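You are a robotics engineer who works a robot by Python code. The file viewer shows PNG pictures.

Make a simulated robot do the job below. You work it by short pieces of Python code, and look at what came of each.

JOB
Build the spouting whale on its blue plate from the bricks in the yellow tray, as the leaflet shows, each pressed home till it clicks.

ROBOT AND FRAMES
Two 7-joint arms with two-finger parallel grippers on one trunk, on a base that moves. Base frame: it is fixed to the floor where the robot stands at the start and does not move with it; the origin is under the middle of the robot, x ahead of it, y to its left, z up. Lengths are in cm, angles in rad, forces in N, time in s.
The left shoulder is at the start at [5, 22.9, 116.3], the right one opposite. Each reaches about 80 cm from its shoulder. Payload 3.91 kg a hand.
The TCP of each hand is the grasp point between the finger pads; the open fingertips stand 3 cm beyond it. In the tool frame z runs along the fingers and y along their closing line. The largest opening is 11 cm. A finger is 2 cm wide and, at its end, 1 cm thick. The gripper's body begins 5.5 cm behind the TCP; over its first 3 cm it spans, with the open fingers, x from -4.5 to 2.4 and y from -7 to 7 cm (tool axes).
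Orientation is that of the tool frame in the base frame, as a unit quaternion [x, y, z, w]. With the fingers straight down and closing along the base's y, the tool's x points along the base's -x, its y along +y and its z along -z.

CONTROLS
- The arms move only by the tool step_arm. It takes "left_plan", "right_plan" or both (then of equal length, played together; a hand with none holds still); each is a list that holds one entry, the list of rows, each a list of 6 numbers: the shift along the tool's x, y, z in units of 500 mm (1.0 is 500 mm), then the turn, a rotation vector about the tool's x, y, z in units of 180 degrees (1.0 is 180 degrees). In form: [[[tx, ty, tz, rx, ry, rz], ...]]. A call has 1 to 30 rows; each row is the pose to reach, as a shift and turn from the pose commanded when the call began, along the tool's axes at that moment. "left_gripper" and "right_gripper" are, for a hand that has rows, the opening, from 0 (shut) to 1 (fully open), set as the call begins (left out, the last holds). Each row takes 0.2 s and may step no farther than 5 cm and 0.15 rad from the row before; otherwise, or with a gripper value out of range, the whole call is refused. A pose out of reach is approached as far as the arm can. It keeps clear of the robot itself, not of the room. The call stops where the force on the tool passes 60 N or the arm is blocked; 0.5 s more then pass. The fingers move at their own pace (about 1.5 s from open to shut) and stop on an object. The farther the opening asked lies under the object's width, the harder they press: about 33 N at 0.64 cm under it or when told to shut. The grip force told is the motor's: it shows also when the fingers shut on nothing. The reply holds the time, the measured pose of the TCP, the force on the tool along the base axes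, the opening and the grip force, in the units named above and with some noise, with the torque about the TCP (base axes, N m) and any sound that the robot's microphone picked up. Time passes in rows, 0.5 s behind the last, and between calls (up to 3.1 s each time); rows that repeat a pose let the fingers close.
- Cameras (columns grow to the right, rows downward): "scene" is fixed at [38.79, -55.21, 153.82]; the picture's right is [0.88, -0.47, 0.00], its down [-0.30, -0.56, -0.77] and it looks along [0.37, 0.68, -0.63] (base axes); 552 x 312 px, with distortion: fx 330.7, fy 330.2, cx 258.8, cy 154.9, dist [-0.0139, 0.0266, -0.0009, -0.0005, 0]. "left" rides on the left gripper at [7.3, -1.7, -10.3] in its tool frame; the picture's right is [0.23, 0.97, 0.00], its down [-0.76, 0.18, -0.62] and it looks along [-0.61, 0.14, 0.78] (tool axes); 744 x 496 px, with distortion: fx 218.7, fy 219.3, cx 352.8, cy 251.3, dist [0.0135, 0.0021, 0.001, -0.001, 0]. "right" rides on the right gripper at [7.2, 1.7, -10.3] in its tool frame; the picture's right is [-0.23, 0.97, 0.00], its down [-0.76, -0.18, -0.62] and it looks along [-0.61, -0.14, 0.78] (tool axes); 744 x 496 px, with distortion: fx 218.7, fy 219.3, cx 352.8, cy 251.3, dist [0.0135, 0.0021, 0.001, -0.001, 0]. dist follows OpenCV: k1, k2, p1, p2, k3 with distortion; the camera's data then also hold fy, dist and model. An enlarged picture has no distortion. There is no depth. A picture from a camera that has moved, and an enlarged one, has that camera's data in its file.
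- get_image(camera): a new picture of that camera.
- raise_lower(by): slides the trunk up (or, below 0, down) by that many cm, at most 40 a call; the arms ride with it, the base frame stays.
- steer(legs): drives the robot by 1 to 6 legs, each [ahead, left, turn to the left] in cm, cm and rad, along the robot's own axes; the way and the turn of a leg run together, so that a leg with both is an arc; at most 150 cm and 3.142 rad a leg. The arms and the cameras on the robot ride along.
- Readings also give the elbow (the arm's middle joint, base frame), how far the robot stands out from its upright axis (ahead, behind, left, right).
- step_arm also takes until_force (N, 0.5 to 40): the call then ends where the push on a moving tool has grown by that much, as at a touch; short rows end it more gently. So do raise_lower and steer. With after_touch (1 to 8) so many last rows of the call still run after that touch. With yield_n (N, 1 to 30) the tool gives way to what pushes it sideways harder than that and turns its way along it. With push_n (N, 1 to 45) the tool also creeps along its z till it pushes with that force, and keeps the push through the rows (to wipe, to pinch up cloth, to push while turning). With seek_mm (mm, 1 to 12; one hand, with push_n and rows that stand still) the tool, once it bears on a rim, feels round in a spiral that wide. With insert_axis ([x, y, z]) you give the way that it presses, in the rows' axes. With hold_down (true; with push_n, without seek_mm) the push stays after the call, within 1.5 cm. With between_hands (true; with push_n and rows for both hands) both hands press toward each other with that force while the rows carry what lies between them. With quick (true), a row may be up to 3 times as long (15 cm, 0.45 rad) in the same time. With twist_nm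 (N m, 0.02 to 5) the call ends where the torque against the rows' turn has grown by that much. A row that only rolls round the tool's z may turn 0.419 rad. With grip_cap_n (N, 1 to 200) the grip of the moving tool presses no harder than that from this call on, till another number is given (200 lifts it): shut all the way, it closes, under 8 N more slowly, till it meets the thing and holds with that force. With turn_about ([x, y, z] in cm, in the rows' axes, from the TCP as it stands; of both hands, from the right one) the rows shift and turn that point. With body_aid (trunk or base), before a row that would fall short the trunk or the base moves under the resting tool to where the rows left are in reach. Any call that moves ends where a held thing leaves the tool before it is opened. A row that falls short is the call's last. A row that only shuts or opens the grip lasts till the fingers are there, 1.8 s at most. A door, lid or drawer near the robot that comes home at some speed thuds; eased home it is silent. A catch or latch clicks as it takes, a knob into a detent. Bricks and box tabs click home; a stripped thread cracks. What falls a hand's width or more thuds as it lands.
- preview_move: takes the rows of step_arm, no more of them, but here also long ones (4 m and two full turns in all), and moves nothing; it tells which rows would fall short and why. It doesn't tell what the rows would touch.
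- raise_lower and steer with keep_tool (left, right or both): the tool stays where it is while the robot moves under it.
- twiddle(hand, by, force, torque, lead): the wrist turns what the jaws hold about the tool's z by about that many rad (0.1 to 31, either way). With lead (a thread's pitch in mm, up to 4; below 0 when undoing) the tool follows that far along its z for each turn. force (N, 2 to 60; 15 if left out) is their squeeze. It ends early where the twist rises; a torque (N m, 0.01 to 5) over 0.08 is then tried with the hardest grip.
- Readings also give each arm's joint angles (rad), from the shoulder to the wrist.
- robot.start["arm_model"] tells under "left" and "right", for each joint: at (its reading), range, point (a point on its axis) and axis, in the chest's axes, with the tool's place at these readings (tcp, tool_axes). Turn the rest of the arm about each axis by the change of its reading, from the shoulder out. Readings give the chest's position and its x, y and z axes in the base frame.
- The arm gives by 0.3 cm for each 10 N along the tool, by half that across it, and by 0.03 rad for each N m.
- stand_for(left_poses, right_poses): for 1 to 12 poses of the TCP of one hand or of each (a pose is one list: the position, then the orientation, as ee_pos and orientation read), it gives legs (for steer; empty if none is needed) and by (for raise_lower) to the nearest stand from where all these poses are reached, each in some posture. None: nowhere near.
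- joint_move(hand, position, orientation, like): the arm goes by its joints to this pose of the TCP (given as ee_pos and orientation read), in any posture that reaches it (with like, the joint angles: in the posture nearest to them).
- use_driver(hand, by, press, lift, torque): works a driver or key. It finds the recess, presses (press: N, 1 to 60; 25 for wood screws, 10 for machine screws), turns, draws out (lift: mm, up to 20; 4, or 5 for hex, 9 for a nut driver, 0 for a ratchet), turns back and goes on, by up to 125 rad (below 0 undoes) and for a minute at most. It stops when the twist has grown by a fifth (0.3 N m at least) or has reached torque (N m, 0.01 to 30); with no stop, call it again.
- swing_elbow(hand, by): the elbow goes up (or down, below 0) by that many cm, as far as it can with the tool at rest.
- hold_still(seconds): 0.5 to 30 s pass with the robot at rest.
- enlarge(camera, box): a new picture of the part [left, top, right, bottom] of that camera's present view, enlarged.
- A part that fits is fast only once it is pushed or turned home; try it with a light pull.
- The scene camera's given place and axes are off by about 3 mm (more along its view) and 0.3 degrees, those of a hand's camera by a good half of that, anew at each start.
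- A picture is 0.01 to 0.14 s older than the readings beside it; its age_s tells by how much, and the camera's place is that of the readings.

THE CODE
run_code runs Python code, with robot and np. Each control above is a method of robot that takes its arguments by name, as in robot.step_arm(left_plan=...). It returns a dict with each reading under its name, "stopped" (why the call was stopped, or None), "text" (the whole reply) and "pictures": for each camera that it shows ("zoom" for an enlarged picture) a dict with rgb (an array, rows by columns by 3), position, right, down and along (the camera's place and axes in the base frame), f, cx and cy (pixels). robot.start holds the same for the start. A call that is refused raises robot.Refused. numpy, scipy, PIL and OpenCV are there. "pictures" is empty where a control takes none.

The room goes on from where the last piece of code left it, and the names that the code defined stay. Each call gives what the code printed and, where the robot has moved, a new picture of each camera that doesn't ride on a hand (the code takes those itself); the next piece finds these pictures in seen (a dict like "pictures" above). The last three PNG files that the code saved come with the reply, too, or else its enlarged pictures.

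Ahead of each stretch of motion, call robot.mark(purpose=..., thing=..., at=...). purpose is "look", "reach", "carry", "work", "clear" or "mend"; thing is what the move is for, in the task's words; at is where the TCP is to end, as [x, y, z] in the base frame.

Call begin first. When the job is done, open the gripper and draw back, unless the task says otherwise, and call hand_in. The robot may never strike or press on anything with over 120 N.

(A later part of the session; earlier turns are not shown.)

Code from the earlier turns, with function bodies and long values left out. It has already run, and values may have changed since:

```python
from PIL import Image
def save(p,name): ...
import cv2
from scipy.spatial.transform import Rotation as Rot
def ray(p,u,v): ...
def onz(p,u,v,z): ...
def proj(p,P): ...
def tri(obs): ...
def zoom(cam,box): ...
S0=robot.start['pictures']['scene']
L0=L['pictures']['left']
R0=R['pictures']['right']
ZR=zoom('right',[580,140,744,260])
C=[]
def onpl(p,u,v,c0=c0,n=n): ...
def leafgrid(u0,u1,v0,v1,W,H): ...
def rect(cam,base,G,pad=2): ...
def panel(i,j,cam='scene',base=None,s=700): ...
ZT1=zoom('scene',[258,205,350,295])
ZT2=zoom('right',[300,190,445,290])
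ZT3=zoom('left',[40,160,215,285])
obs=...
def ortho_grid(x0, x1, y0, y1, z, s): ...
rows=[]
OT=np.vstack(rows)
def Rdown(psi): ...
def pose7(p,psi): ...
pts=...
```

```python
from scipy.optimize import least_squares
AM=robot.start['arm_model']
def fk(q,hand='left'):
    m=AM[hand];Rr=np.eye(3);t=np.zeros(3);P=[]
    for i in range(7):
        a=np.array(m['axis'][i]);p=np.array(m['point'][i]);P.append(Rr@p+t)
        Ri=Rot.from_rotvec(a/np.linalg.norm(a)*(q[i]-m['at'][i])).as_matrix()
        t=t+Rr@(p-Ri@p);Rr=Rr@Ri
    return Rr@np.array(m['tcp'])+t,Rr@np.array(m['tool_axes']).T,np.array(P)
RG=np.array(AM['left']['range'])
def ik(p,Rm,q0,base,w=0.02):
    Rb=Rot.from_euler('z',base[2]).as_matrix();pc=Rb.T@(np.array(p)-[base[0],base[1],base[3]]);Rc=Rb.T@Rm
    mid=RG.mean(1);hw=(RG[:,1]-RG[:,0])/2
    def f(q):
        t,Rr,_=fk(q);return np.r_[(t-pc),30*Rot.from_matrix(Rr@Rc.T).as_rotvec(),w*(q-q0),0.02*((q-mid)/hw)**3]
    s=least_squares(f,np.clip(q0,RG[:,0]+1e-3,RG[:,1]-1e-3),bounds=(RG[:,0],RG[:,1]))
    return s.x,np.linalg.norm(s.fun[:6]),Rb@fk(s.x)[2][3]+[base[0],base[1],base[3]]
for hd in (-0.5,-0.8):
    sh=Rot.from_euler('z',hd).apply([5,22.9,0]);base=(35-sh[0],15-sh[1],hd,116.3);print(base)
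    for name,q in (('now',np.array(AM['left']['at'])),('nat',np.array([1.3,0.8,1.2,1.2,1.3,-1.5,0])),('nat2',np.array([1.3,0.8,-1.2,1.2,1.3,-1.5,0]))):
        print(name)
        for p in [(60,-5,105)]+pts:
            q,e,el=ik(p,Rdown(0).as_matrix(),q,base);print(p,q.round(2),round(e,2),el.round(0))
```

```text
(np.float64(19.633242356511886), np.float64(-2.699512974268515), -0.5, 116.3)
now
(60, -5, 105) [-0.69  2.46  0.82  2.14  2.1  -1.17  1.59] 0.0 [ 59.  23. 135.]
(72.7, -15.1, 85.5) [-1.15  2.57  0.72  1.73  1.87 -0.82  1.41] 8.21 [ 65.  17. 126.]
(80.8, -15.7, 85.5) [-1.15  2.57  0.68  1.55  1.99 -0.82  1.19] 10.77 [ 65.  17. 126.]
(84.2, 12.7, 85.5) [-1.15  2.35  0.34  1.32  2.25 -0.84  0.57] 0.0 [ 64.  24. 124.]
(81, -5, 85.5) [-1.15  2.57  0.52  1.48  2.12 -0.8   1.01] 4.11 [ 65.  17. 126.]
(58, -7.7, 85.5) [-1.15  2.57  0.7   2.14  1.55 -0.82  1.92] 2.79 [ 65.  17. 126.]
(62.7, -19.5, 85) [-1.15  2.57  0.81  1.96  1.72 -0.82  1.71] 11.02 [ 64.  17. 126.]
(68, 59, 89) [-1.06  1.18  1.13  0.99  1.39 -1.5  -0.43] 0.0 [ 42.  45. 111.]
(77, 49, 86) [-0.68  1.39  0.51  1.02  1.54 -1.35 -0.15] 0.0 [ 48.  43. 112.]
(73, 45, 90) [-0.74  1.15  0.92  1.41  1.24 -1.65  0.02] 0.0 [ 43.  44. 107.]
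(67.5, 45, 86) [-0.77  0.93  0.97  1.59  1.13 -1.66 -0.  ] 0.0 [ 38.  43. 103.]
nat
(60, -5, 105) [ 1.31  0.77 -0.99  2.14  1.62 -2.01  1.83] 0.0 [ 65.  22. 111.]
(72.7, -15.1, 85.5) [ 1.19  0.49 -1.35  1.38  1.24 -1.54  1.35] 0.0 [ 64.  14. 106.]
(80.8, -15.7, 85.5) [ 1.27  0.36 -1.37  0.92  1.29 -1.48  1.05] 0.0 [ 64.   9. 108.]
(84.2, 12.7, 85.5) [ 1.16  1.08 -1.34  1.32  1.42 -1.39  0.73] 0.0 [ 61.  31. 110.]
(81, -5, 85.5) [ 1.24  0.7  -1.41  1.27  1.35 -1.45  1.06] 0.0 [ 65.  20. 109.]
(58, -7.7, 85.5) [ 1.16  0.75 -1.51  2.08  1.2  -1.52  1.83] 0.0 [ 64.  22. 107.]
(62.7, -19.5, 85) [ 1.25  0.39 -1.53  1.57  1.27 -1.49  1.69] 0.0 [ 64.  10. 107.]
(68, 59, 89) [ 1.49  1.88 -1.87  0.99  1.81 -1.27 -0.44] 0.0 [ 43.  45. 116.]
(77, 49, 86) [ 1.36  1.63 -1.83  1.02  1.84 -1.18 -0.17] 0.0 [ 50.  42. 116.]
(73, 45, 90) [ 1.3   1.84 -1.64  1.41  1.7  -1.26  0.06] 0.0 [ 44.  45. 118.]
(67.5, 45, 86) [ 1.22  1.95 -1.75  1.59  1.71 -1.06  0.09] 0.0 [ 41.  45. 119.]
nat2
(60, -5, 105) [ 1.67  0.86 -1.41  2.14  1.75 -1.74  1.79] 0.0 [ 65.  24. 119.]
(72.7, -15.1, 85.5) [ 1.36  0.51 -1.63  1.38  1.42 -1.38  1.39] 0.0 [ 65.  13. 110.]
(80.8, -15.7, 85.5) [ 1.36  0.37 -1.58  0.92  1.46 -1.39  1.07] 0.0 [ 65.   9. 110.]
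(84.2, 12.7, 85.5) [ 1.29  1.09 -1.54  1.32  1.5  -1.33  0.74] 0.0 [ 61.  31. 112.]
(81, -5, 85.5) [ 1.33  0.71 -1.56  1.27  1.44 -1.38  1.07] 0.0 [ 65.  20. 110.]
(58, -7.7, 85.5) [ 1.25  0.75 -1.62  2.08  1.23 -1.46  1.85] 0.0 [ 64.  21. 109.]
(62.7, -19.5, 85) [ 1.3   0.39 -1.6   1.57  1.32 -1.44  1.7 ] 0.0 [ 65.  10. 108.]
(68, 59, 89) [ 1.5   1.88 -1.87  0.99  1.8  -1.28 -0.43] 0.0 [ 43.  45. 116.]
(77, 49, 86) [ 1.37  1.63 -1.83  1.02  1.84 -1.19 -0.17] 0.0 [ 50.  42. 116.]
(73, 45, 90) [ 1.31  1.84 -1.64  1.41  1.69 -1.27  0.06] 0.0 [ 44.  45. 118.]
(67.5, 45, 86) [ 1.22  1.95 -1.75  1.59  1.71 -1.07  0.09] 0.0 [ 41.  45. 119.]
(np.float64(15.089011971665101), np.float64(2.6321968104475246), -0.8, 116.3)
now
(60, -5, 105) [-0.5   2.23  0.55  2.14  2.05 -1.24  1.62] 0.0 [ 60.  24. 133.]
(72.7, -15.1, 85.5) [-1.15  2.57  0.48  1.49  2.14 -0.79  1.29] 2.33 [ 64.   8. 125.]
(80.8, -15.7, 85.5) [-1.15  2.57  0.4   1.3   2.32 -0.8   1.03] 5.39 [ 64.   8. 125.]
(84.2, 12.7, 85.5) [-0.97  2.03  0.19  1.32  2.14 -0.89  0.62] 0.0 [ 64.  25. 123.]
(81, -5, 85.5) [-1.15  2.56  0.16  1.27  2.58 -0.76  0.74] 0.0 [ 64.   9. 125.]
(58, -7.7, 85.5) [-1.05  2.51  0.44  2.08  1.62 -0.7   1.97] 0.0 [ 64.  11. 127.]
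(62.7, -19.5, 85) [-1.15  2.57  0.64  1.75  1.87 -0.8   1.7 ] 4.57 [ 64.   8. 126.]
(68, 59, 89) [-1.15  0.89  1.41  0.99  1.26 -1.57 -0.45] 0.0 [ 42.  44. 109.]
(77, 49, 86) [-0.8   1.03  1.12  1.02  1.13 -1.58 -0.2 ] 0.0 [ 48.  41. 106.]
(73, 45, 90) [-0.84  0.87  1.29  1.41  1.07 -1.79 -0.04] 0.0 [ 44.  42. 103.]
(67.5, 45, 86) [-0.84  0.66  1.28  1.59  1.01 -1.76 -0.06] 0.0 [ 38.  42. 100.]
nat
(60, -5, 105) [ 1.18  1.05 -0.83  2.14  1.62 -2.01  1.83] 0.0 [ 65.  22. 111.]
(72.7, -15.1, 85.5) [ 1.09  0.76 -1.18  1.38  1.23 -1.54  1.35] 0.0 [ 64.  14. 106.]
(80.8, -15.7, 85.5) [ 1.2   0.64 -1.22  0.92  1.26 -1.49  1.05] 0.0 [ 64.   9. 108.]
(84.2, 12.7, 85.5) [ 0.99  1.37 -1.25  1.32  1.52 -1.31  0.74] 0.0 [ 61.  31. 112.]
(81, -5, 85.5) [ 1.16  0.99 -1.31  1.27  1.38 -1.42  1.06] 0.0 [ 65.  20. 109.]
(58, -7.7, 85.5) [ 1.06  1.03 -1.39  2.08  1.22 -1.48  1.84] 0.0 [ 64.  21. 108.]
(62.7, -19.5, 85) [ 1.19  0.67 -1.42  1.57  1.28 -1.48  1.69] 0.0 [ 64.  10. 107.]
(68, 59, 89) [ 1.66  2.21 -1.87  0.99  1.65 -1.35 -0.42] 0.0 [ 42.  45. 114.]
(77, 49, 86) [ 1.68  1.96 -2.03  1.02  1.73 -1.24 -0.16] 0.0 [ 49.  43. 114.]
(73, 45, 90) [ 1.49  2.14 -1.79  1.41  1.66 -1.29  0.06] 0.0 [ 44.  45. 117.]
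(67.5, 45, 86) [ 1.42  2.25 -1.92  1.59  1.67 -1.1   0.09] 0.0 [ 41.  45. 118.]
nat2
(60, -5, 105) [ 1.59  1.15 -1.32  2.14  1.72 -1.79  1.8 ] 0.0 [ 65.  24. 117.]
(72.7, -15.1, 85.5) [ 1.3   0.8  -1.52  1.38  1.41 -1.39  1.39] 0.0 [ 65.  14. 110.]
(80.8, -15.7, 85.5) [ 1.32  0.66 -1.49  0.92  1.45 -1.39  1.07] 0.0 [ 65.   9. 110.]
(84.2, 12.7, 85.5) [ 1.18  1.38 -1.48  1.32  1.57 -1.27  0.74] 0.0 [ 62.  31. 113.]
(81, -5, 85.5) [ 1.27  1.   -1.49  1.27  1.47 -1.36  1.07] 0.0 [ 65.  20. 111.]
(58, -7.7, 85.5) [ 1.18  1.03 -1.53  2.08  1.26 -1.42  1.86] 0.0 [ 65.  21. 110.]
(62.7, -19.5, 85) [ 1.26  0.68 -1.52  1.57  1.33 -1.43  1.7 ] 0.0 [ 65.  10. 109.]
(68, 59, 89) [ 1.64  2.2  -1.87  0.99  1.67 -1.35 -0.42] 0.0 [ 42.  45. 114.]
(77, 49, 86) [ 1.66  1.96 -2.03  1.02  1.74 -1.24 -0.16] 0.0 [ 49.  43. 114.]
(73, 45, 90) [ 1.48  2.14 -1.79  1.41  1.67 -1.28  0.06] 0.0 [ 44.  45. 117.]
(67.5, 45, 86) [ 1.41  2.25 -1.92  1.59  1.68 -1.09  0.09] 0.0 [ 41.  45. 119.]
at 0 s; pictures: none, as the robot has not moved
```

```python
def o2w(c,r): return np.array([95-r/25,25-c/25])
# stud corner pixels in the top view: (first, last along long axis) for each of the stud rows
raw={'wA':([(902,583),(1087,496)],[(920,619),(1103,532)],6,84.0),
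'wB':([(922,316),(1120,356)],[(914,355),(1112,395)],6,84.0),
'g23':([(292,311),(283,233)],[(333,306),(322,228)],3,84.0),
'gA':([(461,300),(579,333)],[(451,339),(568,372)],4,84.0),
'gB':([(654,573),(736,484)],[(684,600),(766,510)],4,84.0),
'w22':([(531,541),(571,544)],[(528,581),(569,583)],2,84.0),
'g22':([(800,904),(840,907)],[(797,944),(837,947)],2,84.0),
'wp':([(1151,888),(1091,787)],[(1186,868),(1127,767)],4,82.72),
'kp':([(371,662),(309,559)],[(405,641),(344,538)],4,82.72),
'gs':([(705,288),(811,346)],None,4,84.0),
'kA':([(705,744),(685,709)],None,2,84.0),
'kB':([(246,750),(286,754)],None,2,84.0)}
BR_={}
cam=np.array(S0['position'])
for k,(r1,r2,nn,z) in raw.items():
    P=np.array([o2w(*q) for q in r1+(r2 or [])]);P=cam[:2]+(P-cam[:2])*(cam[2]-z)/(cam[2]-84.0)
    d=(P[1::2]-P[0::2]).mean(0)
    BR_[k]=dict(c=P.mean(0),a=np.arctan2(d[1],d[0]),n=nn,m=2 if r2 else 1,z=z)
    print(k,P.mean(0).round(2),round(np.degrees(BR_[k]['a']),1),round(np.linalg.norm(d)/(nn-1),3))
def zoom_at(cam,base,P,pad=3):
    q=proj(base,np.array(P));Hh,Ww=base['rgb'].shape[:2]
    return zoom(cam,[max(0,q[:,0].min()-pad),max(0,q[:,1].min()-pad),min(Ww,q[:,0].max()+pad),min(Hh,q[:,1].max()+pad)])
def studs(b):
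    e=np.array([np.cos(b['a']),np.sin(b['a'])]);f=np.array([-e[1],e[0]])
    return np.array([[*(b['c']+1.6*(i-(b['n']-1)/2)*e+1.6*(j-(b['m']-1)/2)*f),b['z']] for i in range(b['n']) for j in range(b['m'])])
C=np.array(C);d=C[0]+C[3]-C[1]-C[2]
BR_['plate']=dict(c=C.mean(0)[:2],a=np.arctan2(d[1],d[0]),n=12,m=8,z=82.7);print(BR_['plate'])
SZ={k:zoom_at('scene',S0,studs(b),6) for k,b in BR_.items()}
LZ0=zoom('left',[360,250,450,305]);save(LZ0,'a.png')
robot.mark(purpose='reach',thing='bricks in the yellow tray',at=[62.7,-4.4,113.4])
st=robot.steer(legs=[[13.25,8.5,-0.8]]);print(st['text'])
L1=robot.get_image(camera='left')['pictures']['left'];save(L1,'l.png')
```

```text
wA [ 72.7  -15.12] -64.7 1.628
wB [ 80.78 -15.68] -101.4 1.616
g23 [84.22 12.7 ] 7.3 1.573
gA [81.56  4.41] -105.7 1.627
gB [73.33 -3.4 ] -42.5 1.618
w22 [72.51  3.01] -93.5 1.623
g22 [57.98 -7.74] -94.3 1.604
wp [ 62.32 -19.91] 30.5 1.592
kp [71.59 11.92] 30.8 1.629
gs [82.32 -5.32] -118.7 1.611
kA [65.94 -2.8 ] 29.7 1.612
kB [64.92 14.36] -95.7 1.608
{'c': array([70.65541881, 51.3788129 ]), 'a': np.float64(-1.2151147107468705), 'n': 12, 'm': 8, 'z': 82.7}
clock: 2.8
left_ee_pos: [62.75, -4.47, 113.19]
left_orientation: [0.39, 0.921, 0.0, 0.001]
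left_contact_force: [0.6, 0.2, 0.2]
left_torque: [-0.01, 0.0, 0.0]
left_width: 11.02
left_grasp_force: 0.0
left_joint angles: [-0.391, 2.213, 0.637, 1.958, 2.171, -1.485, 0.688]
left_elbow: [58.79, 25.33, 133.8]
right_ee_pos: [37.36, -32.65, 116.07]
right_orientation: [0.391, 0.92, 0.0, 0.001]
right_contact_force: [-0.7, -0.3, 0.0]
right_torque: [0.02, -0.02, 0.0]
right_width: 11.0
right_grasp_force: 0.0
right_joint angles: [1.737, 0.442, -1.168, 1.719, -1.332, 2.011, -1.778]
right_elbow: [13.52, -45.36, 121.35]
trunk travel left (down, up): [-38.3, 12.0]
robot x, y, heading: [15.13, 2.63, -0.804]
stands out: [45.3, 29.5, 54.5, 41.2]
chest position: [15.2, 2.54, 116.14]
chest axes: [[0.6939, -0.7201, -0.0001], [0.7201, 0.6939, -0.0003], [0.0002, 0.0001, 1.0]]
at 3 s; pictures: scene, a.png, l.png
```

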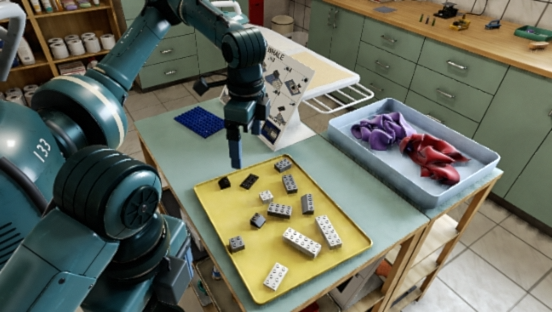

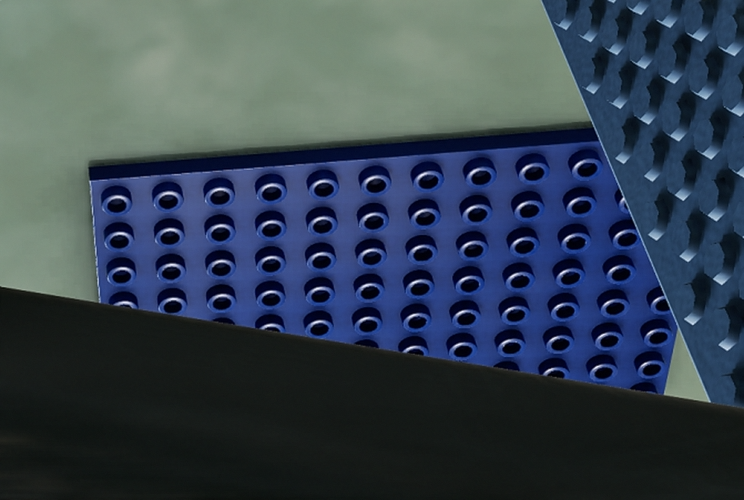

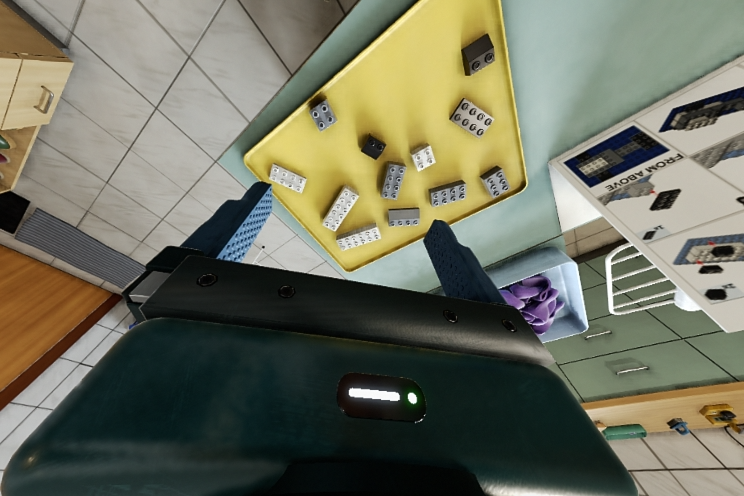

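```python
for i in range(4):
    g=robot.get_image(camera='left');p=g['pictures']['left'];print(p['position'],p['along'],p['right'])
print(g['text'],g.keys())
LZ1={k:zoom_at('left',L1,studs(b),14) for k,b in BR_.items() if k!='plate'}
print({k:z['f'] for k,z in LZ1.items()})
def local_ortho(p,b,s=40,mx=2.0,z=None):
    e=np.array([np.cos(b['a']),np.sin(b['a']),0]);f=np.array([-e[1],e[0],0])
    hu=(b['n']-1)*.8+mx;hv=(b['m']-1)*.8+mx
    U,V=np.meshgrid(np.arange(-hu*s,hu*s+1)/s,-np.arange(-hv*s,hv*s+1)/s)
    G=np.array([*b['c'],b['z'] if z is None else z])+U[...,None]*e+V[...,None]*f
    m=proj(p,G).astype(np.float32)
    return cv2.remap(p['rgb'],m[...,0],m[...,1],cv2.INTER_CUBIC),G
def sheet(ims,W=1400):
    out=Image.new('RGB',(W,4000));x=y=h=0
    for im in ims:
        im=Image.fromarray(im)
        if x+im.width>W: x=0;y+=h+4;h=0
        out.paste(im,(x,y));x+=im.width+4;h=max(h,im.height)
    return out.crop((0,0,W,y+h))
sheet([local_ortho(LZ1[k],BR_[k])[0] for k in LZ1]).save('a.png')
F1=zoom('left',[170,170,300,270]);F2=zoom('left',[400,210,530,310])
sheet([F1['rgb'],F2['rgb']],1500).save('b.png')
```

```text
[ 56.46  -0.7  123.62] [ 0.5228 -0.3377 -0.7827] [5.433e-01 8.395e-01 6.000e-04]
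[ 56.46  -0.7  123.62] [ 0.5228 -0.3377 -0.7827] [5.433e-01 8.395e-01 6.000e-04]
[ 56.46  -0.7  123.62] [ 0.5228 -0.3377 -0.7827] [5.433e-01 8.395e-01 6.000e-04]
[ 56.46  -0.7  123.62] [ 0.5228 -0.3377 -0.7827] [5.433e-01 8.395e-01 6.000e-04]
taken dict_keys(['stopped', 'text', 'taken', 'pictures'])
{'wA': 1772.2, 'wB': 2482.4, 'g23': 2390.9, 'gA': 2590.9, 'gB': 2025.0, 'w22': 2677.4, 'g22': 2496.0, 'wp': 2349.7, 'kp': 2071.2, 'gs': 3191.7, 'kA': 3373.3, 'kB': 3169.3}
at 3 s; pictures: a.png, b.png
```

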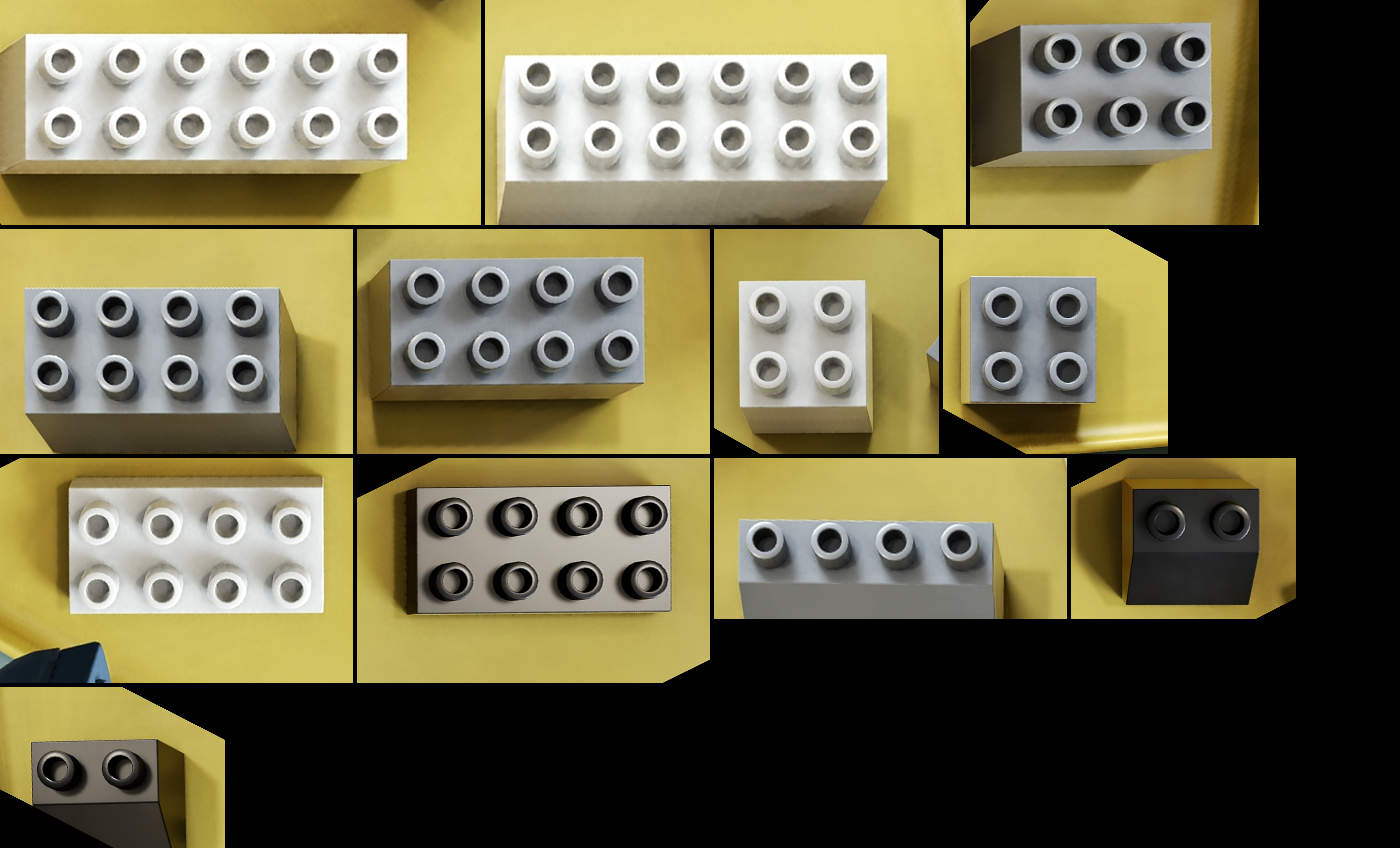

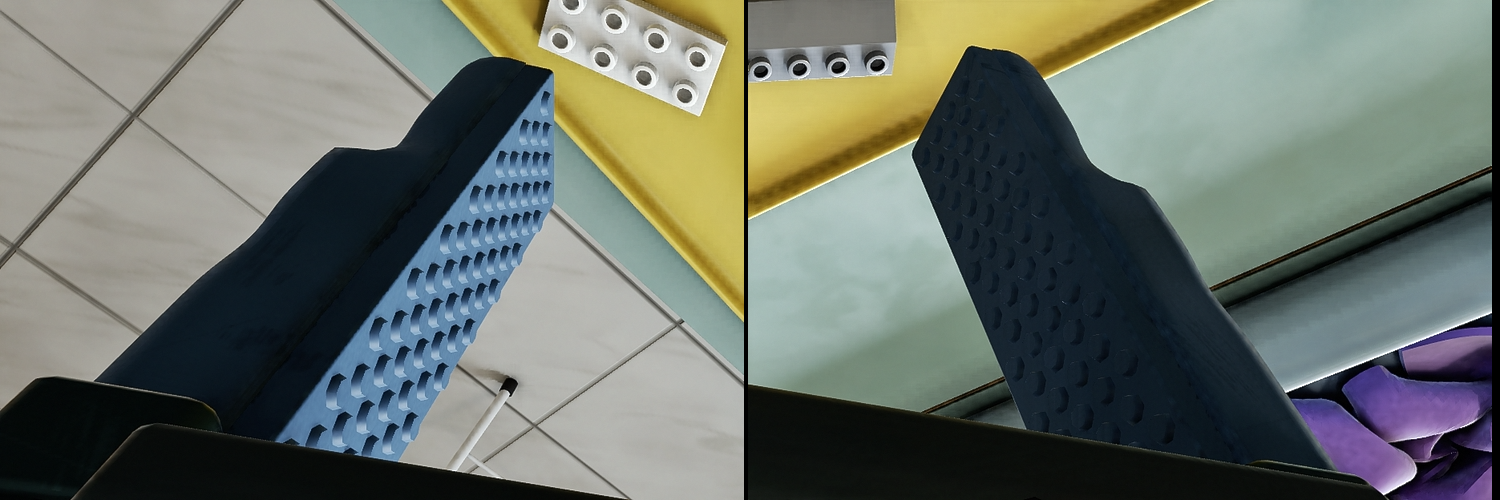

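```python
from scipy import ndimage as ndi
from scipy.optimize import minimize
def ringmap(im,s,radii=(0.29,0.47),sig=0.02):
    g=np.log(im.astype(np.float32)+12);g=ndi.gaussian_filter(g,(sig*s,sig*s,0))
    gy,gx=np.gradient(g,axis=(0,1))
    Jxx=(gx*gx).sum(2);Jyy=(gy*gy).sum(2);Jxy=(gx*gy).sum(2);mag=np.sqrt(Jxx+Jyy)+1e-6
    w=(mag/(mag+1.5/s))/mag**2
    A=((Jxx-Jyy)*w).astype(np.float32);B=(2*Jxy*w).astype(np.float32)
    n=int(0.6*s);Y,X=np.mgrid[-n:n+1,-n:n+1]/s;r=np.hypot(X,Y);th=np.arctan2(Y,X)
    K=sum(np.exp(-0.5*((r-r0)/0.018)**2)/np.exp(-0.5*((r-r0)/0.018)**2).sum()*wt for r0,wt in zip(radii,(0.6,0.4)))
    return cv2.filter2D(A,-1,(K*np.cos(2*th)).astype(np.float32))+cv2.filter2D(B,-1,(K*np.sin(2*th)).astype(np.float32))
def fit(p,b,idx=None,rng=0.7,s=50,mx=2.0,thr=0.15):
    im,G=local_ortho(p,b,s,mx);Rm=ringmap(im,s);H,W=Rm.shape
    loc=np.array([[1.6*(i-(b['n']-1)/2),1.6*(j-(b['m']-1)/2)] for i in range(b['n']) for j in range(b['m'])])
    idx=np.arange(len(loc)) if idx is None else np.array(idx);loc=loc[idx]
    hu=(b['n']-1)*.8+mx;hv=(b['m']-1)*.8+mx
    def px(t):
        c,sn=np.cos(t[2]),np.sin(t[2]);q=(1+t[3])*loc@np.array([[c,sn],[-sn,c]])+t[:2]
        return np.stack([(q[:,0]+hu)*s,(hv-q[:,1])*s],1)
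    Rs=ndi.gaussian_filter(np.maximum(Rm,0),0.03*s)
    def sc(t,M): q=px(t);return ndi.map_coordinates(M,[q[:,1],q[:,0]],order=1).mean()
    ds=np.arange(-rng,rng+1e-6,0.04);best=(-1,None)
    for th in (-0.04,-0.02,0,0.02,0.04):
        q=px([0,0,th,0]);X=q[:,0,None,None]+ds[None,:,None]*s+0*ds[None,None,:];Y=q[:,1,None,None]-ds[None,None,:]*s+0*ds[None,:,None]
        v=ndi.map_coordinates(Rs,[Y,X],order=1).mean(0);i,j=np.unravel_index(v.argmax(),v.shape)
        if v[i,j]>best[0]: best=(v[i,j],np.array([ds[i],ds[j],th,0]))
    t=best[1]
    for M in (Rs,Rm):
        t=minimize(lambda t:-sc(t,M),t,method='Nelder-Mead',options=dict(initial_simplex=np.vstack([t,t+np.diag([.02,.02,.006,.006])]),xatol=1e-4,fatol=1e-5)).x
    q=px(t);out=[];vis=im.copy()
    for k,(x,y) in zip(idx,q):
        xi,yi=int(round(x)),int(round(y));n=3;w=Rm[yi-n:yi+n+1,xi-n:xi+n+1];j,i=np.unravel_index(w.argmax(),w.shape)
        ok=w.max()>thr and 0<i<2*n and 0<j<2*n
        if ok:
            x=xi-n+i+0.5*(w[j,i-1]-w[j,i+1])/(w[j,i-1]-2*w[j,i]+w[j,i+1]);y=yi-n+j+0.5*(w[j-1,i]-w[j+1,i])/(w[j-1,i]-2*w[j,i]+w[j+1,i])
            P=G[0,0]+x*(G[0,1]-G[0,0])+y*(G[1,0]-G[0,0]);out.append((int(k),proj(p,P),P,float(w.max())))
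        cv2.circle(vis,(int(x*16),int(y*16)),int(.29*s*16),(0,255,0) if ok else (255,0,0),1,cv2.LINE_AA,4)
    e=np.array([np.cos(b['a']),np.sin(b['a'])]);f=np.array([-e[1],e[0]])
    nb=dict(b,c=b['c']+t[0]*e+t[1]*f,a=b['a']+t[2])
    return dict(b=nb,scale=1+t[3],obs=out,vis=vis,score=sc(t,Rm),p=p)
def show(k,r): print(k,r['b']['c'].round(2),'a',round(np.degrees(r['b']['a']),2),'scale',round(r['scale'],4),'n',len(r['obs']),'score',round(float(r['score']),2))
FL1={k:fit(LZ1[k],BR_[k]) for k in LZ1}
FS={k:fit(SZ[k],BR_[k]) for k in SZ}
for k in FL1: show(k,FL1[k]);show('   scene',FS[k])
FL0={'plate':fit(LZ0,BR_['plate'])}
for k in ('wA','wp','g22'): FL0[k]=fit(ZT3,BR_[k])
FR0={'plate':fit(ZR,BR_['plate'])}
for k in ('wA','wp','g22','gB','w22','kA'): FR0[k]=fit(ZT2,BR_[k])
show('S plate',FS['plate'])
for k in FL0: show('L0 '+k,FL0[k])
for k in FR0: show('R0 '+k,FR0[k])
sheet([r['vis'] for r in FL1.values()],1700).save('a.png')
sheet([FS['plate']['vis'],FL0['plate']['vis'],FR0['plate']['vis']],2200).resize((1500,1040)).save('b.png')
```

```text
wA [ 72.97 -14.55] a -64.69 scale 1.01 n 12 score 0.73
   scene [ 72.78 -15.05] a -64.93 scale 1.0104 n 12 score 0.72
wB [ 81.05 -15.09] a -101.24 scale 1.0094 n 12 score 0.74
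   scene [ 80.84 -15.64] a -101.42 scale 1.0083 n 12 score 0.72
g23 [84.47 13.49] a 8.01 scale 1.0126 n 6 score 0.82
   scene [84.31 12.77] a 7.78 scale 1.0084 n 6 score 0.8
gA [81.77  5.11] a -105.69 scale 1.0125 n 8 score 0.84
   scene [81.6   4.47] a -105.78 scale 1.0115 n 8 score 0.77
gB [73.55 -2.78] a -41.99 scale 1.0107 n 8 score 0.84
   scene [73.41 -3.31] a -42.26 scale 1.0083 n 8 score 0.77
w22 [72.66  3.65] a -93.53 scale 1.0125 n 4 score 0.77
   scene [72.55  3.1 ] a -93.53 scale 1.0124 n 4 score 0.71
g22 [58.11 -7.26] a -94.29 scale 1.0125 n 4 score 0.87
   scene [57.99 -7.66] a -95.0 scale 1.0126 n 4 score 0.77
wp [ 62.56 -19.42] a 30.74 scale 1.0083 n 8 score 0.74
   scene [ 62.38 -19.87] a 30.5 scale 1.0125 n 8 score 0.71
kp [71.55 12.52] a 31.15 scale 1.009 n 8 score 0.69
   scene [71.62 12.01] a 30.94 scale 1.0062 n 8 score 0.78
gs [82.6  -4.66] a -119.39 scale 1.0126 n 4 score 0.83
   scene [82.41 -5.27] a -119.4 scale 1.0126 n 4 score 0.76
kA [65.97 -2.24] a 29.05 scale 1.0 n 2 score 0.63
   scene [65.97 -2.74] a 29.74 scale 1.0 n 2 score 0.84
kB [64.96 14.97] a -94.3 scale 1.0128 n 2 score 0.77
   scene [64.93 14.41] a -94.69 scale 1.0109 n 2 score 0.76
S plate [70.54 51.18] a -70.98 scale 1.0033 n 96 score 0.8
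L0 plate [70.61 52.19] a -70.82 scale 1.008 n 59 score 0.48
L0 wA [ 73.11 -14.69] a -64.76 scale 1.0062 n 12 score 0.77
L0 wp [ 62.73 -19.57] a 30.74 scale 1.0085 n 8 score 0.78
L0 g22 [58.31 -7.45] a -94.29 scale 1.0125 n 4 score 0.81
R0 plate [70.79 51.72] a -70.65 scale 0.9991 n 96 score 0.79
R0 wA [ 72.02 -15.28] a -64.69 scale 1.0083 n 6 score 0.43
R0 wp [ 61.69 -20.28] a 30.51 scale 1.0125 n 6 score 0.57
R0 g22 [58.64 -7.3 ] a -94.29 scale 1.0125 n 4 score 0.85
R0 gB [72.99 -4.04] a -42.0 scale 1.0063 n 4 score 0.44
R0 w22 [73.14  3.55] a -92.83 scale 1.0126 n 4 score 0.78
R0 kA [66.62 -2.32] a 29.75 scale 1.0124 n 2 score 0.83
at 3 s; pictures: a.png, b.png
```

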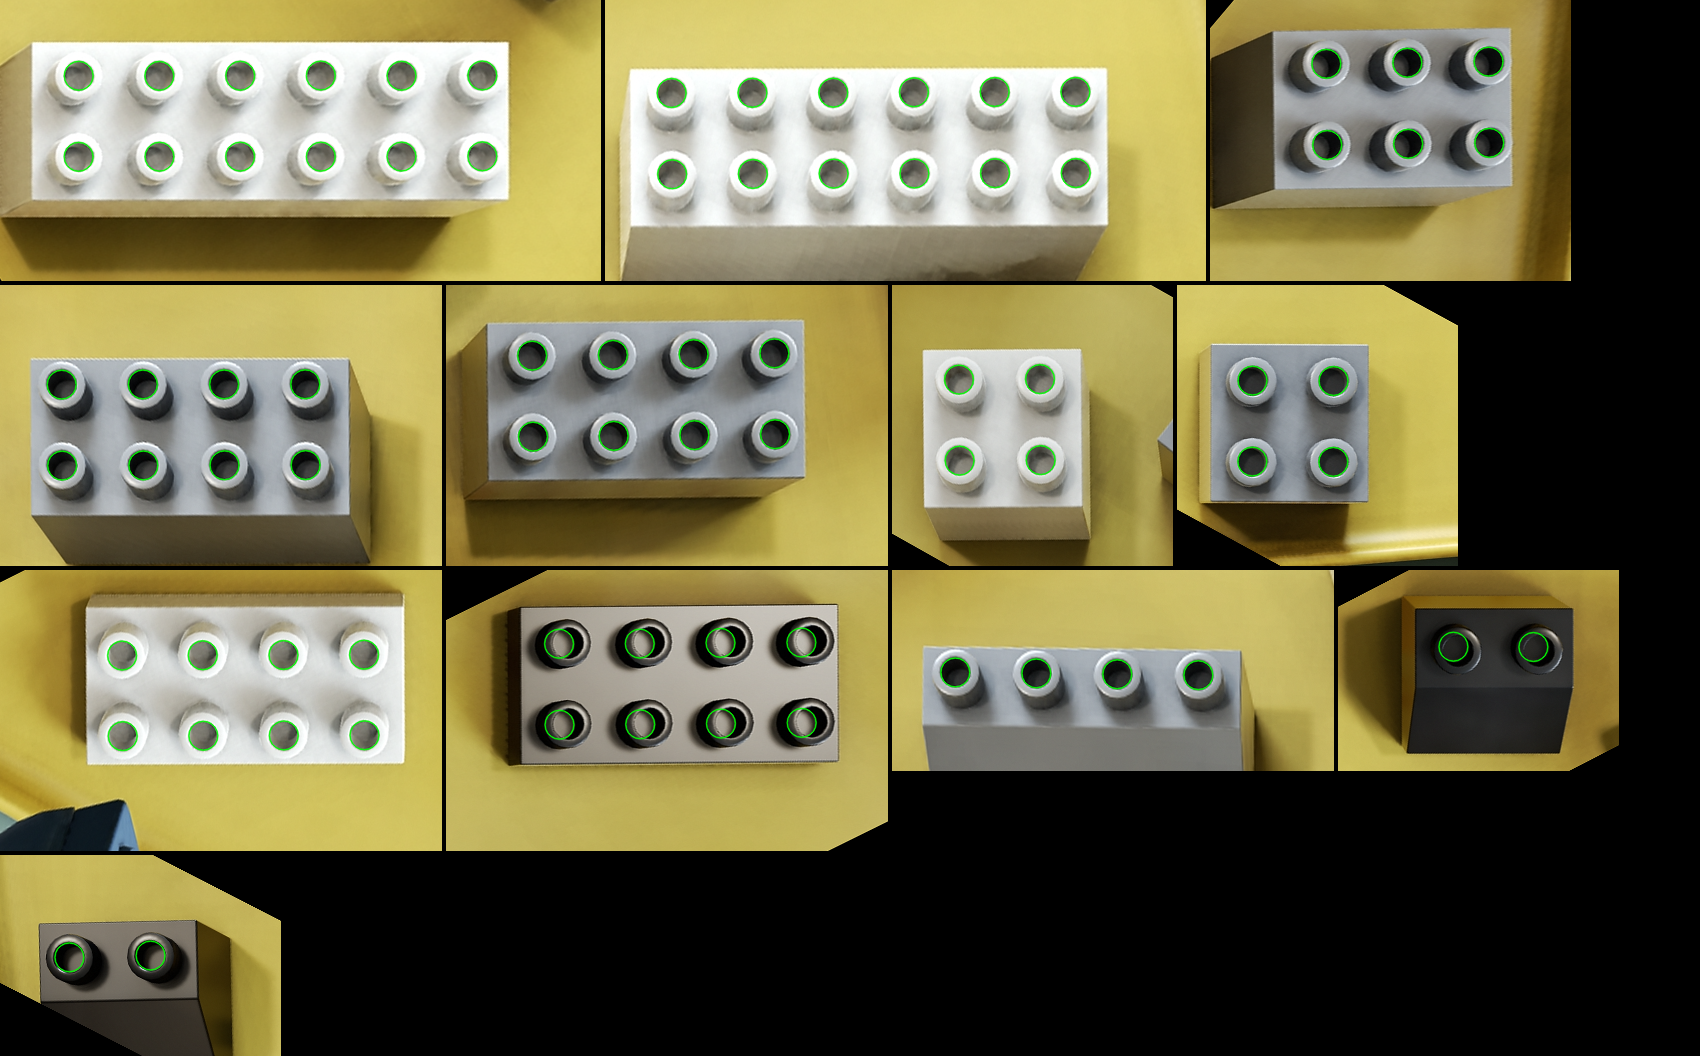

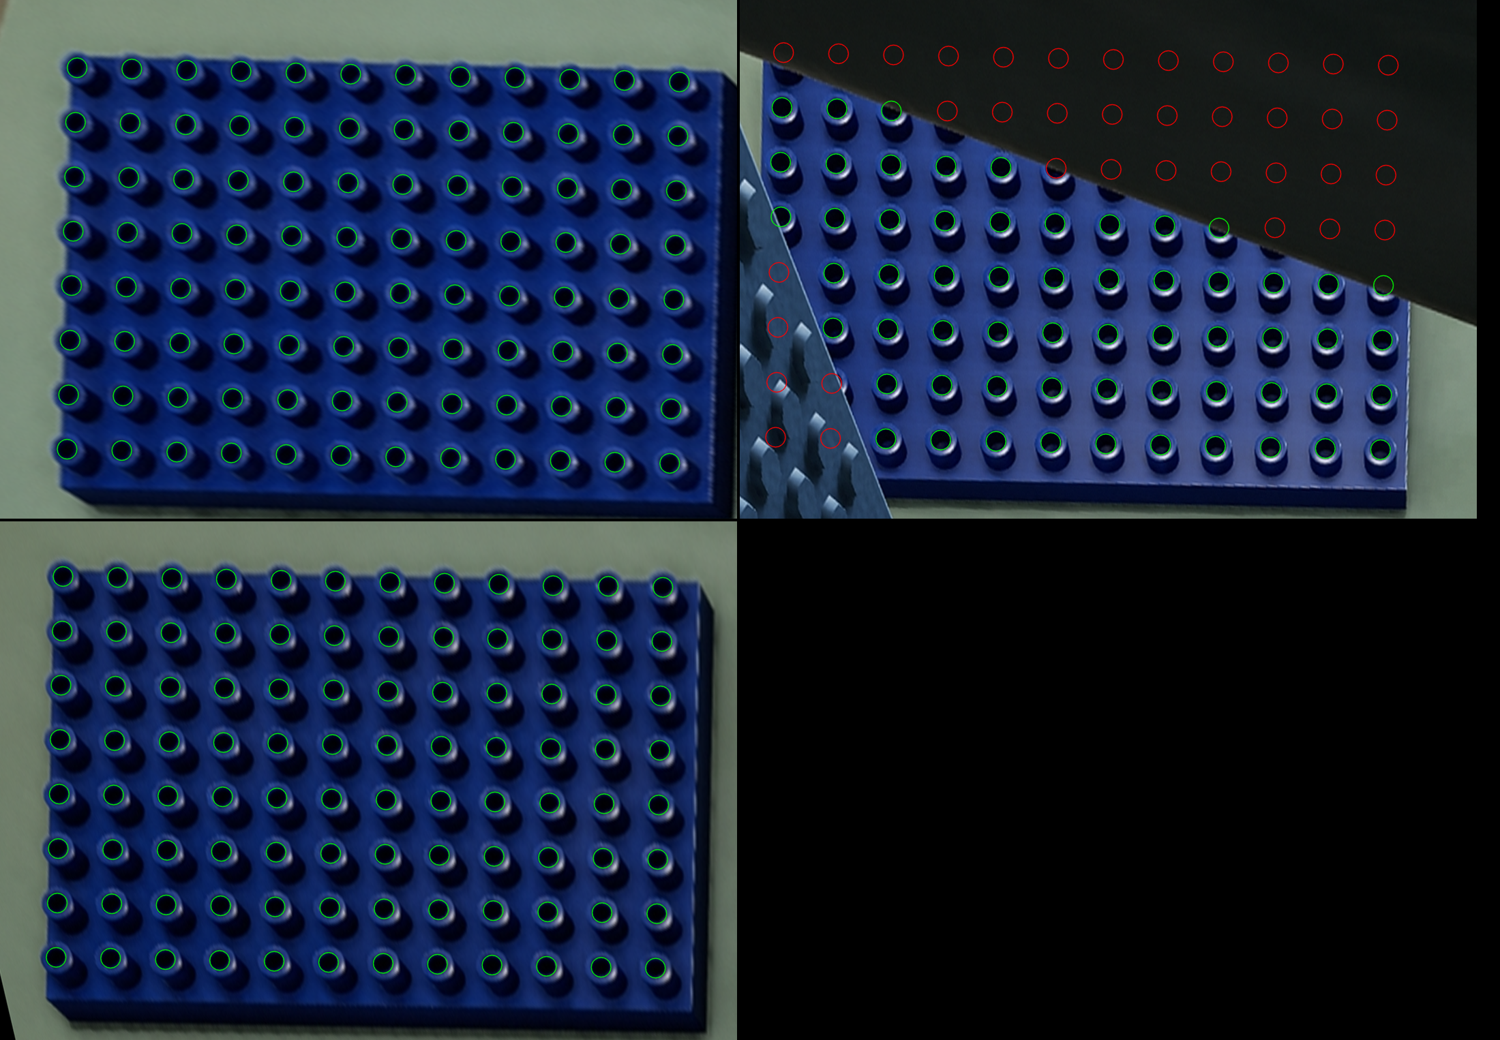

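```python
for k in ('wA','wp','gB'): FR0[k]=fit(ZT2,dict(BR_[k],c=BR_[k]['c']+[.6,.5]))
VIEWS=[('scene',FS),('left',FL0),('right',FR0),('left',{k:v for k,v in FL1.items() if k not in('kp','kA')})]
KEYS=list(BR_);CAMS=['scene','left','right']
CORR={c:np.zeros(6) for c in CAMS}
def camR(p):
    M=np.array([p['right'],p['down'],p['along']],float).T;u,_,v=np.linalg.svd(M);return u@v
def fix(p,cam='left'):
    Rc=camR(p);d=CORR[cam];Rn=Rc@Rot.from_rotvec(d[3:]).as_matrix()
    return dict(p,position=np.array(p['position'])+Rc@d[:3],right=Rn[:,0],down=Rn[:,1],along=Rn[:,2],raw=p)
def BA(sp=0.07,sr=0.001,pitch_s=0.01):
    data=[]
    for vi,(cam,F) in enumerate(VIEWS):
        for k,r in F.items():
            o=[x for x in r['obs'] if x[3]>0.5]
            if not o: continue
            p=r['p'].get('raw',r['p']);b=BR_[k];ii=np.array([x[0] for x in o]);uv=np.array([x[1] for x in o])
            loc=np.stack([ii//b['m']-(b['n']-1)/2,ii%b['m']-(b['m']-1)/2],1)
            dirs=np.array([camR(p).T@ray(p,*q)[1] for q in uv])
            data.append((vi,CAMS.index(cam),KEYS.index(k),loc,dirs,camR(p),np.array(p['position']),2 if k=='plate' else 1 if k in('wp','kp') else 0))
    nk=len(KEYS);nv=len(VIEWS)
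    x0=np.r_[np.array([[*BR_[k]['c'],BR_[k]['a']] for k in KEYS]).ravel(),BR_['wA']['z'],BR_['wp']['z'],BR_['plate']['z'],1.6,np.concatenate([CORR[c] for c in CAMS]),np.zeros(6*nv)]
    def un(x): return x[:3*nk].reshape(-1,3),x[3*nk:3*nk+3],x[3*nk+3],x[3*nk+4:3*nk+22].reshape(3,6),x[3*nk+22:].reshape(-1,6)
    def f(x):
        O,Z,pi,Cc,V=un(x);res=[]
        for vi,ci,ki,loc,dirs,Rc,pos,zi in data:
            c,s=np.cos(O[ki,2]),np.sin(O[ki,2]);P=np.c_[O[ki,:2]+pi*loc@np.array([[c,s],[-s,c]]),np.full(len(loc),Z[zi])]
            d=Cc[ci]+V[vi];Q=(P-pos-Rc@d[:3])@(Rc@Rot.from_rotvec(d[3:]).as_matrix())
            sg=(0.03 if ci==0 else 0.015)*max(1,np.sqrt(len(loc)/12))
            res.append((np.cross(Q,dirs)/sg).ravel())
        res.append((Cc/np.array([[.3,.3,.6,.005,.005,.005],[.18,.18,.35,.003,.003,.003],[.18,.18,.35,.003,.003,.003]])).ravel())
        res.append((V/np.array([sp]*3+[sr]*3)).ravel());res.append([(pi-1.6)/pitch_s])
        return np.concatenate(res)
    s=least_squares(f,x0,loss='soft_l1',f_scale=2,x_scale='jac');O,Z,pi,Cc,V=un(s.x)
    sd=un(np.sqrt(np.diag(np.linalg.inv(s.jac.T@s.jac))))
    print('rms',np.sqrt((s.fun**2).mean()).round(2),'Z',Z.round(3),sd[1].round(3),'pitch',round(pi,4),round(sd[2],4));print('corr',Cc.round(4),sd[3][1].round(4));print('views',V[-6:].round(3))
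    for i,k in enumerate(KEYS): BR_[k].update(c=O[i,:2].copy(),a=O[i,2],z=Z[2 if k=='plate' else 1 if k in('wp','kp') else 0])
    for i,c in enumerate(CAMS): CORR[c]=Cc[i].copy()
    print('plate',BR_['plate'],sd[0][-1].round(3))
np.set_printoptions(suppress=True,linewidth=160)
BA()
for k in KEYS: print(k,BR_[k]['c'].round(2),round(np.degrees(BR_[k]['a']),2))
for rd,p in ((robot.start,L0),(st,L1)):
    Rt=Rot.from_quat(rd['left_orientation']).as_matrix();print(Rt.T@(p['position']-np.array(rd['left_ee_pos'])));print((Rt.T@camR(p)).T.round(4))
print(st['left_ee_pos'],st['left_orientation'],st['left_joint angles'])
```

```text
rms 0.14 Z [84.383 83.1   82.703] [0.255 0.258 0.262] pitch 1.6053 0.0057
corr [[-0.0101 -0.2003  0.56    0.0023 -0.0015 -0.0032]
 [ 0.0415 -0.0097  0.0582 -0.0018 -0.0039 -0.0007]
 [-0.073  -0.1211 -0.3559  0.0007 -0.0006  0.0008]] [0.1354 0.1286 0.1995 0.0011 0.0015 0.0016]
views [[-0.001 -0.01   0.007  0.    -0.    -0.   ]
 [-0.021 -0.061  0.059  0.    -0.    -0.001]
 [-0.011 -0.017 -0.013  0.    -0.     0.   ]
 [ 0.027  0.059 -0.057 -0.    -0.     0.001]]
plate {'c': array([70.64437095, 51.93093344]), 'a': np.float64(-1.2344782314618472), 'n': 12, 'm': 8, 'z': np.float64(82.702606436651)} [0.245 0.241 0.002]
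wA [ 72.88 -14.59] -64.75
wB [ 80.91 -15.15] -101.23
g23 [84.29 13.16] 7.93
gA [81.61  4.89] -105.58
gB [73.47 -2.91] -42.0
w22 [72.59  3.47] -93.21
g22 [58.14 -7.32] -94.56
wp [ 62.55 -19.43] 30.65
kp [71.67 12.34] 31.18
gs [82.44 -4.8 ] -119.37
kA [66.08 -2.38] 29.87
kB [64.98 14.67] -94.6
plate [70.64 51.93] -70.73
[  7.22922552  -1.72       -10.39447923]
[[ 0.2267  0.974  -0.0016]
 [-0.7633  0.1766 -0.6215]
 [-0.605   0.142   0.7834]]
[  7.06538478  -1.88537466 -10.44450096]
[[ 0.2248  0.9744 -0.0003]
 [-0.7639  0.1761 -0.6208]
 [-0.6049  0.1398  0.7839]]
[62.75, -4.47, 113.19] [0.39, 0.921, 0.0, 0.001] [-0.391, 2.213, 0.637, 1.958, 2.171, -1.485, 0.688]
at 3 s; pictures: none, as the robot has not moved
```

```python
BASE=(15.15,2.58,-0.804,116.25)
qn=np.array(st['left_joint angles'])
psi=BR_['wB']['a'];tgt=[*BR_['wB']['c'],94.0]
Rb=Rot.from_euler('z',BASE[2]).as_matrix();tb=np.array([BASE[0],BASE[1],BASE[3]])
for q0 in ([1.5,0.66,-1.5,0.92,1.45,-1.5,-0.7],[1.9,0.6,-2.2,0.92,2.1,-1.3,-0.7]):
    q1,e,el=ik(tgt,Rdown(psi).as_matrix(),np.array(q0),BASE);print(q1.round(2),e,el)
    for s in np.linspace(0,1,7):
        t,Rr,P=fk(qn+(q1-qn)*s);print((Rb@t+tb).round(1),(Rb@Rr[:,2]).round(2),(Rb@P[3]+tb).round(0))
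def relrow(p0,R0_,p1,R1_):
    return [float(v) for v in np.r_[R0_.inv().apply(np.array(p1)-p0)/50,(R0_.inv()*R1_).as_rotvec()/np.pi]]
p0=np.array(st['left_ee_pos']);Q0=Rot.from_quat(st['left_orientation'])
print(robot.preview_move(left_plan=[[relrow(p0,Q0,tgt,Rdown(psi)),relrow(p0,Q0,[*tgt[:2],85.8],Rdown(psi)),relrow(p0,Q0,[72,49,95],Rdown(-1.23))]])['text'])
```

```text
[ 1.48  0.74 -1.51  1.04  1.52 -1.53 -0.66] 7.051162840555903e-06 [ 65.84200063  10.83278702 114.18863461]
[ 62.7  -4.6 113.3] [ 0. -0. -1.] [ 59.  25. 134.]
[ 72.2   3.1 113.1] [ 0.01 -0.17 -0.99] [ 58.  32. 129.]
[ 77.7   8.3 107.5] [-0.04 -0.3  -0.95] [ 58.  35. 121.]
[79.8  7.3 99.3] [-0.14 -0.36 -0.92] [ 60.  34. 114.]
[79.9  0.7 92.8] [-0.23 -0.33 -0.92] [ 63.  28. 110.]
[79.5 -7.8 90.7] [-0.21 -0.19 -0.96] [ 65.  19. 110.]
[ 80.9 -15.1  94. ] [-0. -0. -1.] [ 66.  11. 114.]
[ 1.75  0.69 -2.05  1.04  1.88 -1.33 -0.68] 5.178056284513876e-06 [ 65.57179997   9.82741375 119.66583957]
[ 62.7  -4.6 113.3] [ 0. -0. -1.] [ 59.  25. 134.]
[ 71.8   3.3 111.9] [-0.05 -0.2  -0.98] [ 57.  33. 128.]
[ 76.2   7.4 104.8] [-0.15 -0.38 -0.91] [ 58.  36. 120.]
[77.   4.1 96.1] [-0.28 -0.45 -0.85] [ 60.  33. 113.]
[75.8 -3.7 90.1] [-0.37 -0.38 -0.84] [ 63.  26. 110.]
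[ 76.  -11.   88.8] [-0.31 -0.21 -0.93] [ 66.  18. 113.]
[ 80.9 -15.1  94. ] [-0. -0. -1.] [ 66.  10. 120.]
left hand would fall short: row 1, 2, 3 (row 1: joint 1, 2 at its end (1 is at the shoulder); short by 1.4 cm and 0.035 rad; another posture of the arm reaches the last pose; with body_aid the robot looks for a place from which the rows are in reach)
at 3 s; pictures: scene
```

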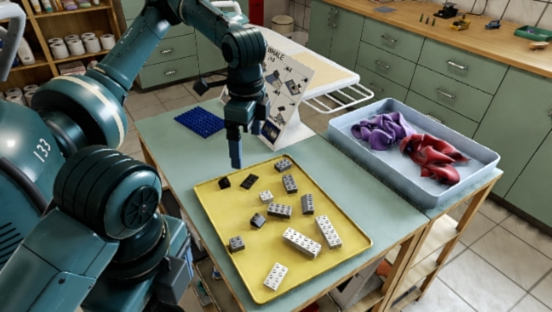

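```python
tgt=[*map(float,BR_['wB']['c']),95.0]
q1,e,el=ik(tgt,Rdown(psi).as_matrix(),np.array([1.5,0.66,-1.5,0.92,1.45,-1.5,-0.7]),BASE)
robot.mark(purpose='reach',thing='white 2x6 brick',at=[tgt[0],tgt[1],85.8])
last=robot.joint_move(hand='left',position=tgt,orientation=[float(v) for v in Rdown(psi).as_quat()],like=[float(v) for v in q1])
print(last['text'])
CMD=[np.array(tgt),Rdown(psi)]
def look():
    return fix(robot.get_image(camera='left')['pictures']['left'])
L2=look();save(L2,'l.png');print(tgt,L2['raw']['position'],L2['age_s'])
```

```text
clock: 6.9
left_ee_pos: [80.8, -15.27, 95.0]
left_orientation: [0.773, 0.634, 0.001, 0.0]
left_contact_force: [-0.3, 0.2, -1.0]
left_torque: [0.0, -0.01, 0.0]
left_width: 11.02
left_grasp_force: 0.2
left_joint angles: [1.464, 0.738, -1.44, 1.058, 1.47, -1.583, -0.651]
left_elbow: [65.7, 10.63, 113.96]
right_ee_pos: [37.35, -32.66, 116.08]
right_orientation: [0.391, 0.92, 0.0, 0.001]
right_contact_force: [0.1, 0.3, -0.5]
right_torque: [0.04, 0.0, 0.02]
right_width: 11.0
right_grasp_force: 0.0
right_joint angles: [1.738, 0.44, -1.166, 1.717, -1.33, 2.012, -1.78]
right_elbow: [13.33, -45.1, 121.82]
trunk travel left (down, up): [-38.3, 12.0]
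robot x, y, heading: [15.15, 2.63, -0.804]
stands out: [64.7, 29.5, 48.5, 41.2]
chest position: [15.28, 2.58, 116.09]
chest axes: [[0.6936, -0.7204, 0.0], [0.7204, 0.6936, 0.0], [0.0, 0.0, 1.0]]
[80.90520260709681, -15.14813566851953, 95.0] [ 80.59  -7.75 105.47] 0.026
at 7 s; pictures: scene, l.png
```

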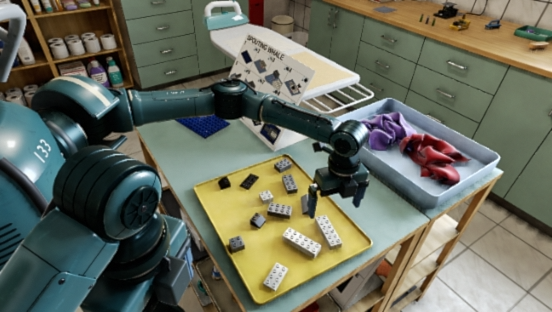

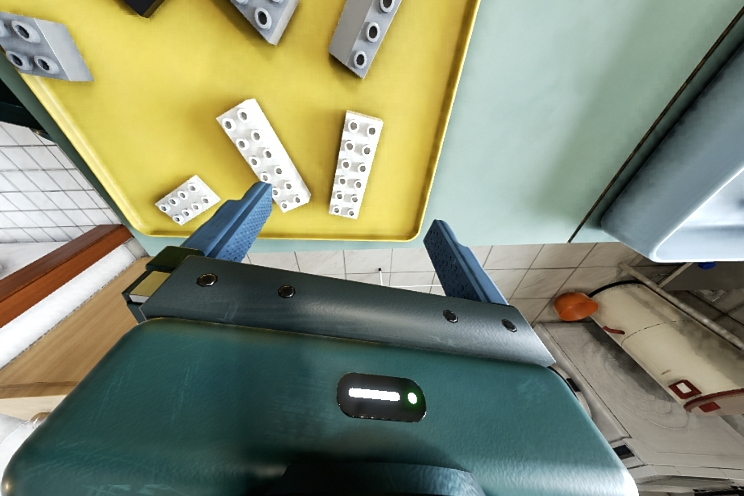

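```python
def corners(b,m=1.2):
    e=np.array([np.cos(b['a']),np.sin(b['a'])]);f=np.array([-e[1],e[0]])
    return np.array([[*(b['c']+i*((b['n']-1)*.8+m)*e+j*((b['m']-1)*.8+m)*f),b['z']] for i in(-1,1) for j in(-1,1)])
def see(Lp,b,idx=None,rng=0.6,**kw):
    z=fix(zoom_at('left',Lp,corners(b),6));return fit(z,b,idx,rng,**kw)
FL2={k:see(L2,BR_[k]) for k in('wB','wA','wp','gs','g22')}
for k in FL2: show(k,FL2[k])
VIEWS.append(('left',FL2));BA()
for k in FL2: print(k,BR_[k]['c'].round(2),round(np.degrees(BR_[k]['a']),2))
sheet([r['vis'] for r in FL2.values()],1400).save('a.png')
Zg=fix(zoom('left',[0,0,120,90]));save(Zg,'b.png')
print(CMD[1].inv().apply(L2['raw']['position']-CMD[0]));print((CMD[1].as_matrix().T@camR(L2['raw'])).T.round(4))
```

```text
wB [ 80.79 -15.16] a -101.23 scale 1.0062 n 12 score 0.71
wA [ 72.72 -14.63] a -64.59 scale 1.0083 n 12 score 0.66
wp [ 62.34 -19.52] a 30.65 scale 1.0125 n 8 score 0.66
gs [82.32 -4.78] a -119.37 scale 1.0064 n 3 score 0.51
g22 [57.87 -7.35] a -94.56 scale 1.0113 n 4 score 0.73
rms 0.15 Z [84.488 83.209 82.813] [0.196 0.198 0.201] pitch 1.6022 0.004
corr [[-0.0682 -0.2317  0.6615  0.0024 -0.0019 -0.0035]
 [ 0.019  -0.0325  0.0186 -0.0017 -0.0034 -0.0002]
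 [-0.0585 -0.1241 -0.3863  0.0007 -0.0002  0.0005]] [0.0973 0.1181 0.1583 0.0008 0.0013 0.0015]
views [[-0.004 -0.012  0.008  0.    -0.    -0.   ]
 [-0.03  -0.043  0.047 -0.    -0.    -0.001]
 [-0.009 -0.018 -0.014  0.    -0.     0.   ]
 [ 0.026  0.055 -0.081 -0.    -0.    -0.   ]
 [ 0.007 -0.015  0.027  0.     0.     0.002]]
plate {'c': array([70.52294346, 51.86677367]), 'a': np.float64(-1.2339487273347045), 'n': 12, 'm': 8, 'z': np.float64(82.81290664058886)} [0.151 0.177 0.002]
wB [ 80.8  -15.08] -101.23
wA [ 72.79 -14.53] -64.72
wp [ 62.48 -19.36] 30.67
gs [82.33 -4.75] -119.33
g22 [58.08 -7.28] -94.52
[  7.19504435  -1.75017168 -10.47      ]
[[ 0.2269  0.9739 -0.0022]
 [-0.7635  0.1765 -0.6212]
 [-0.6046  0.1426  0.7836]]
at 7 s; pictures: a.png, b.png
```

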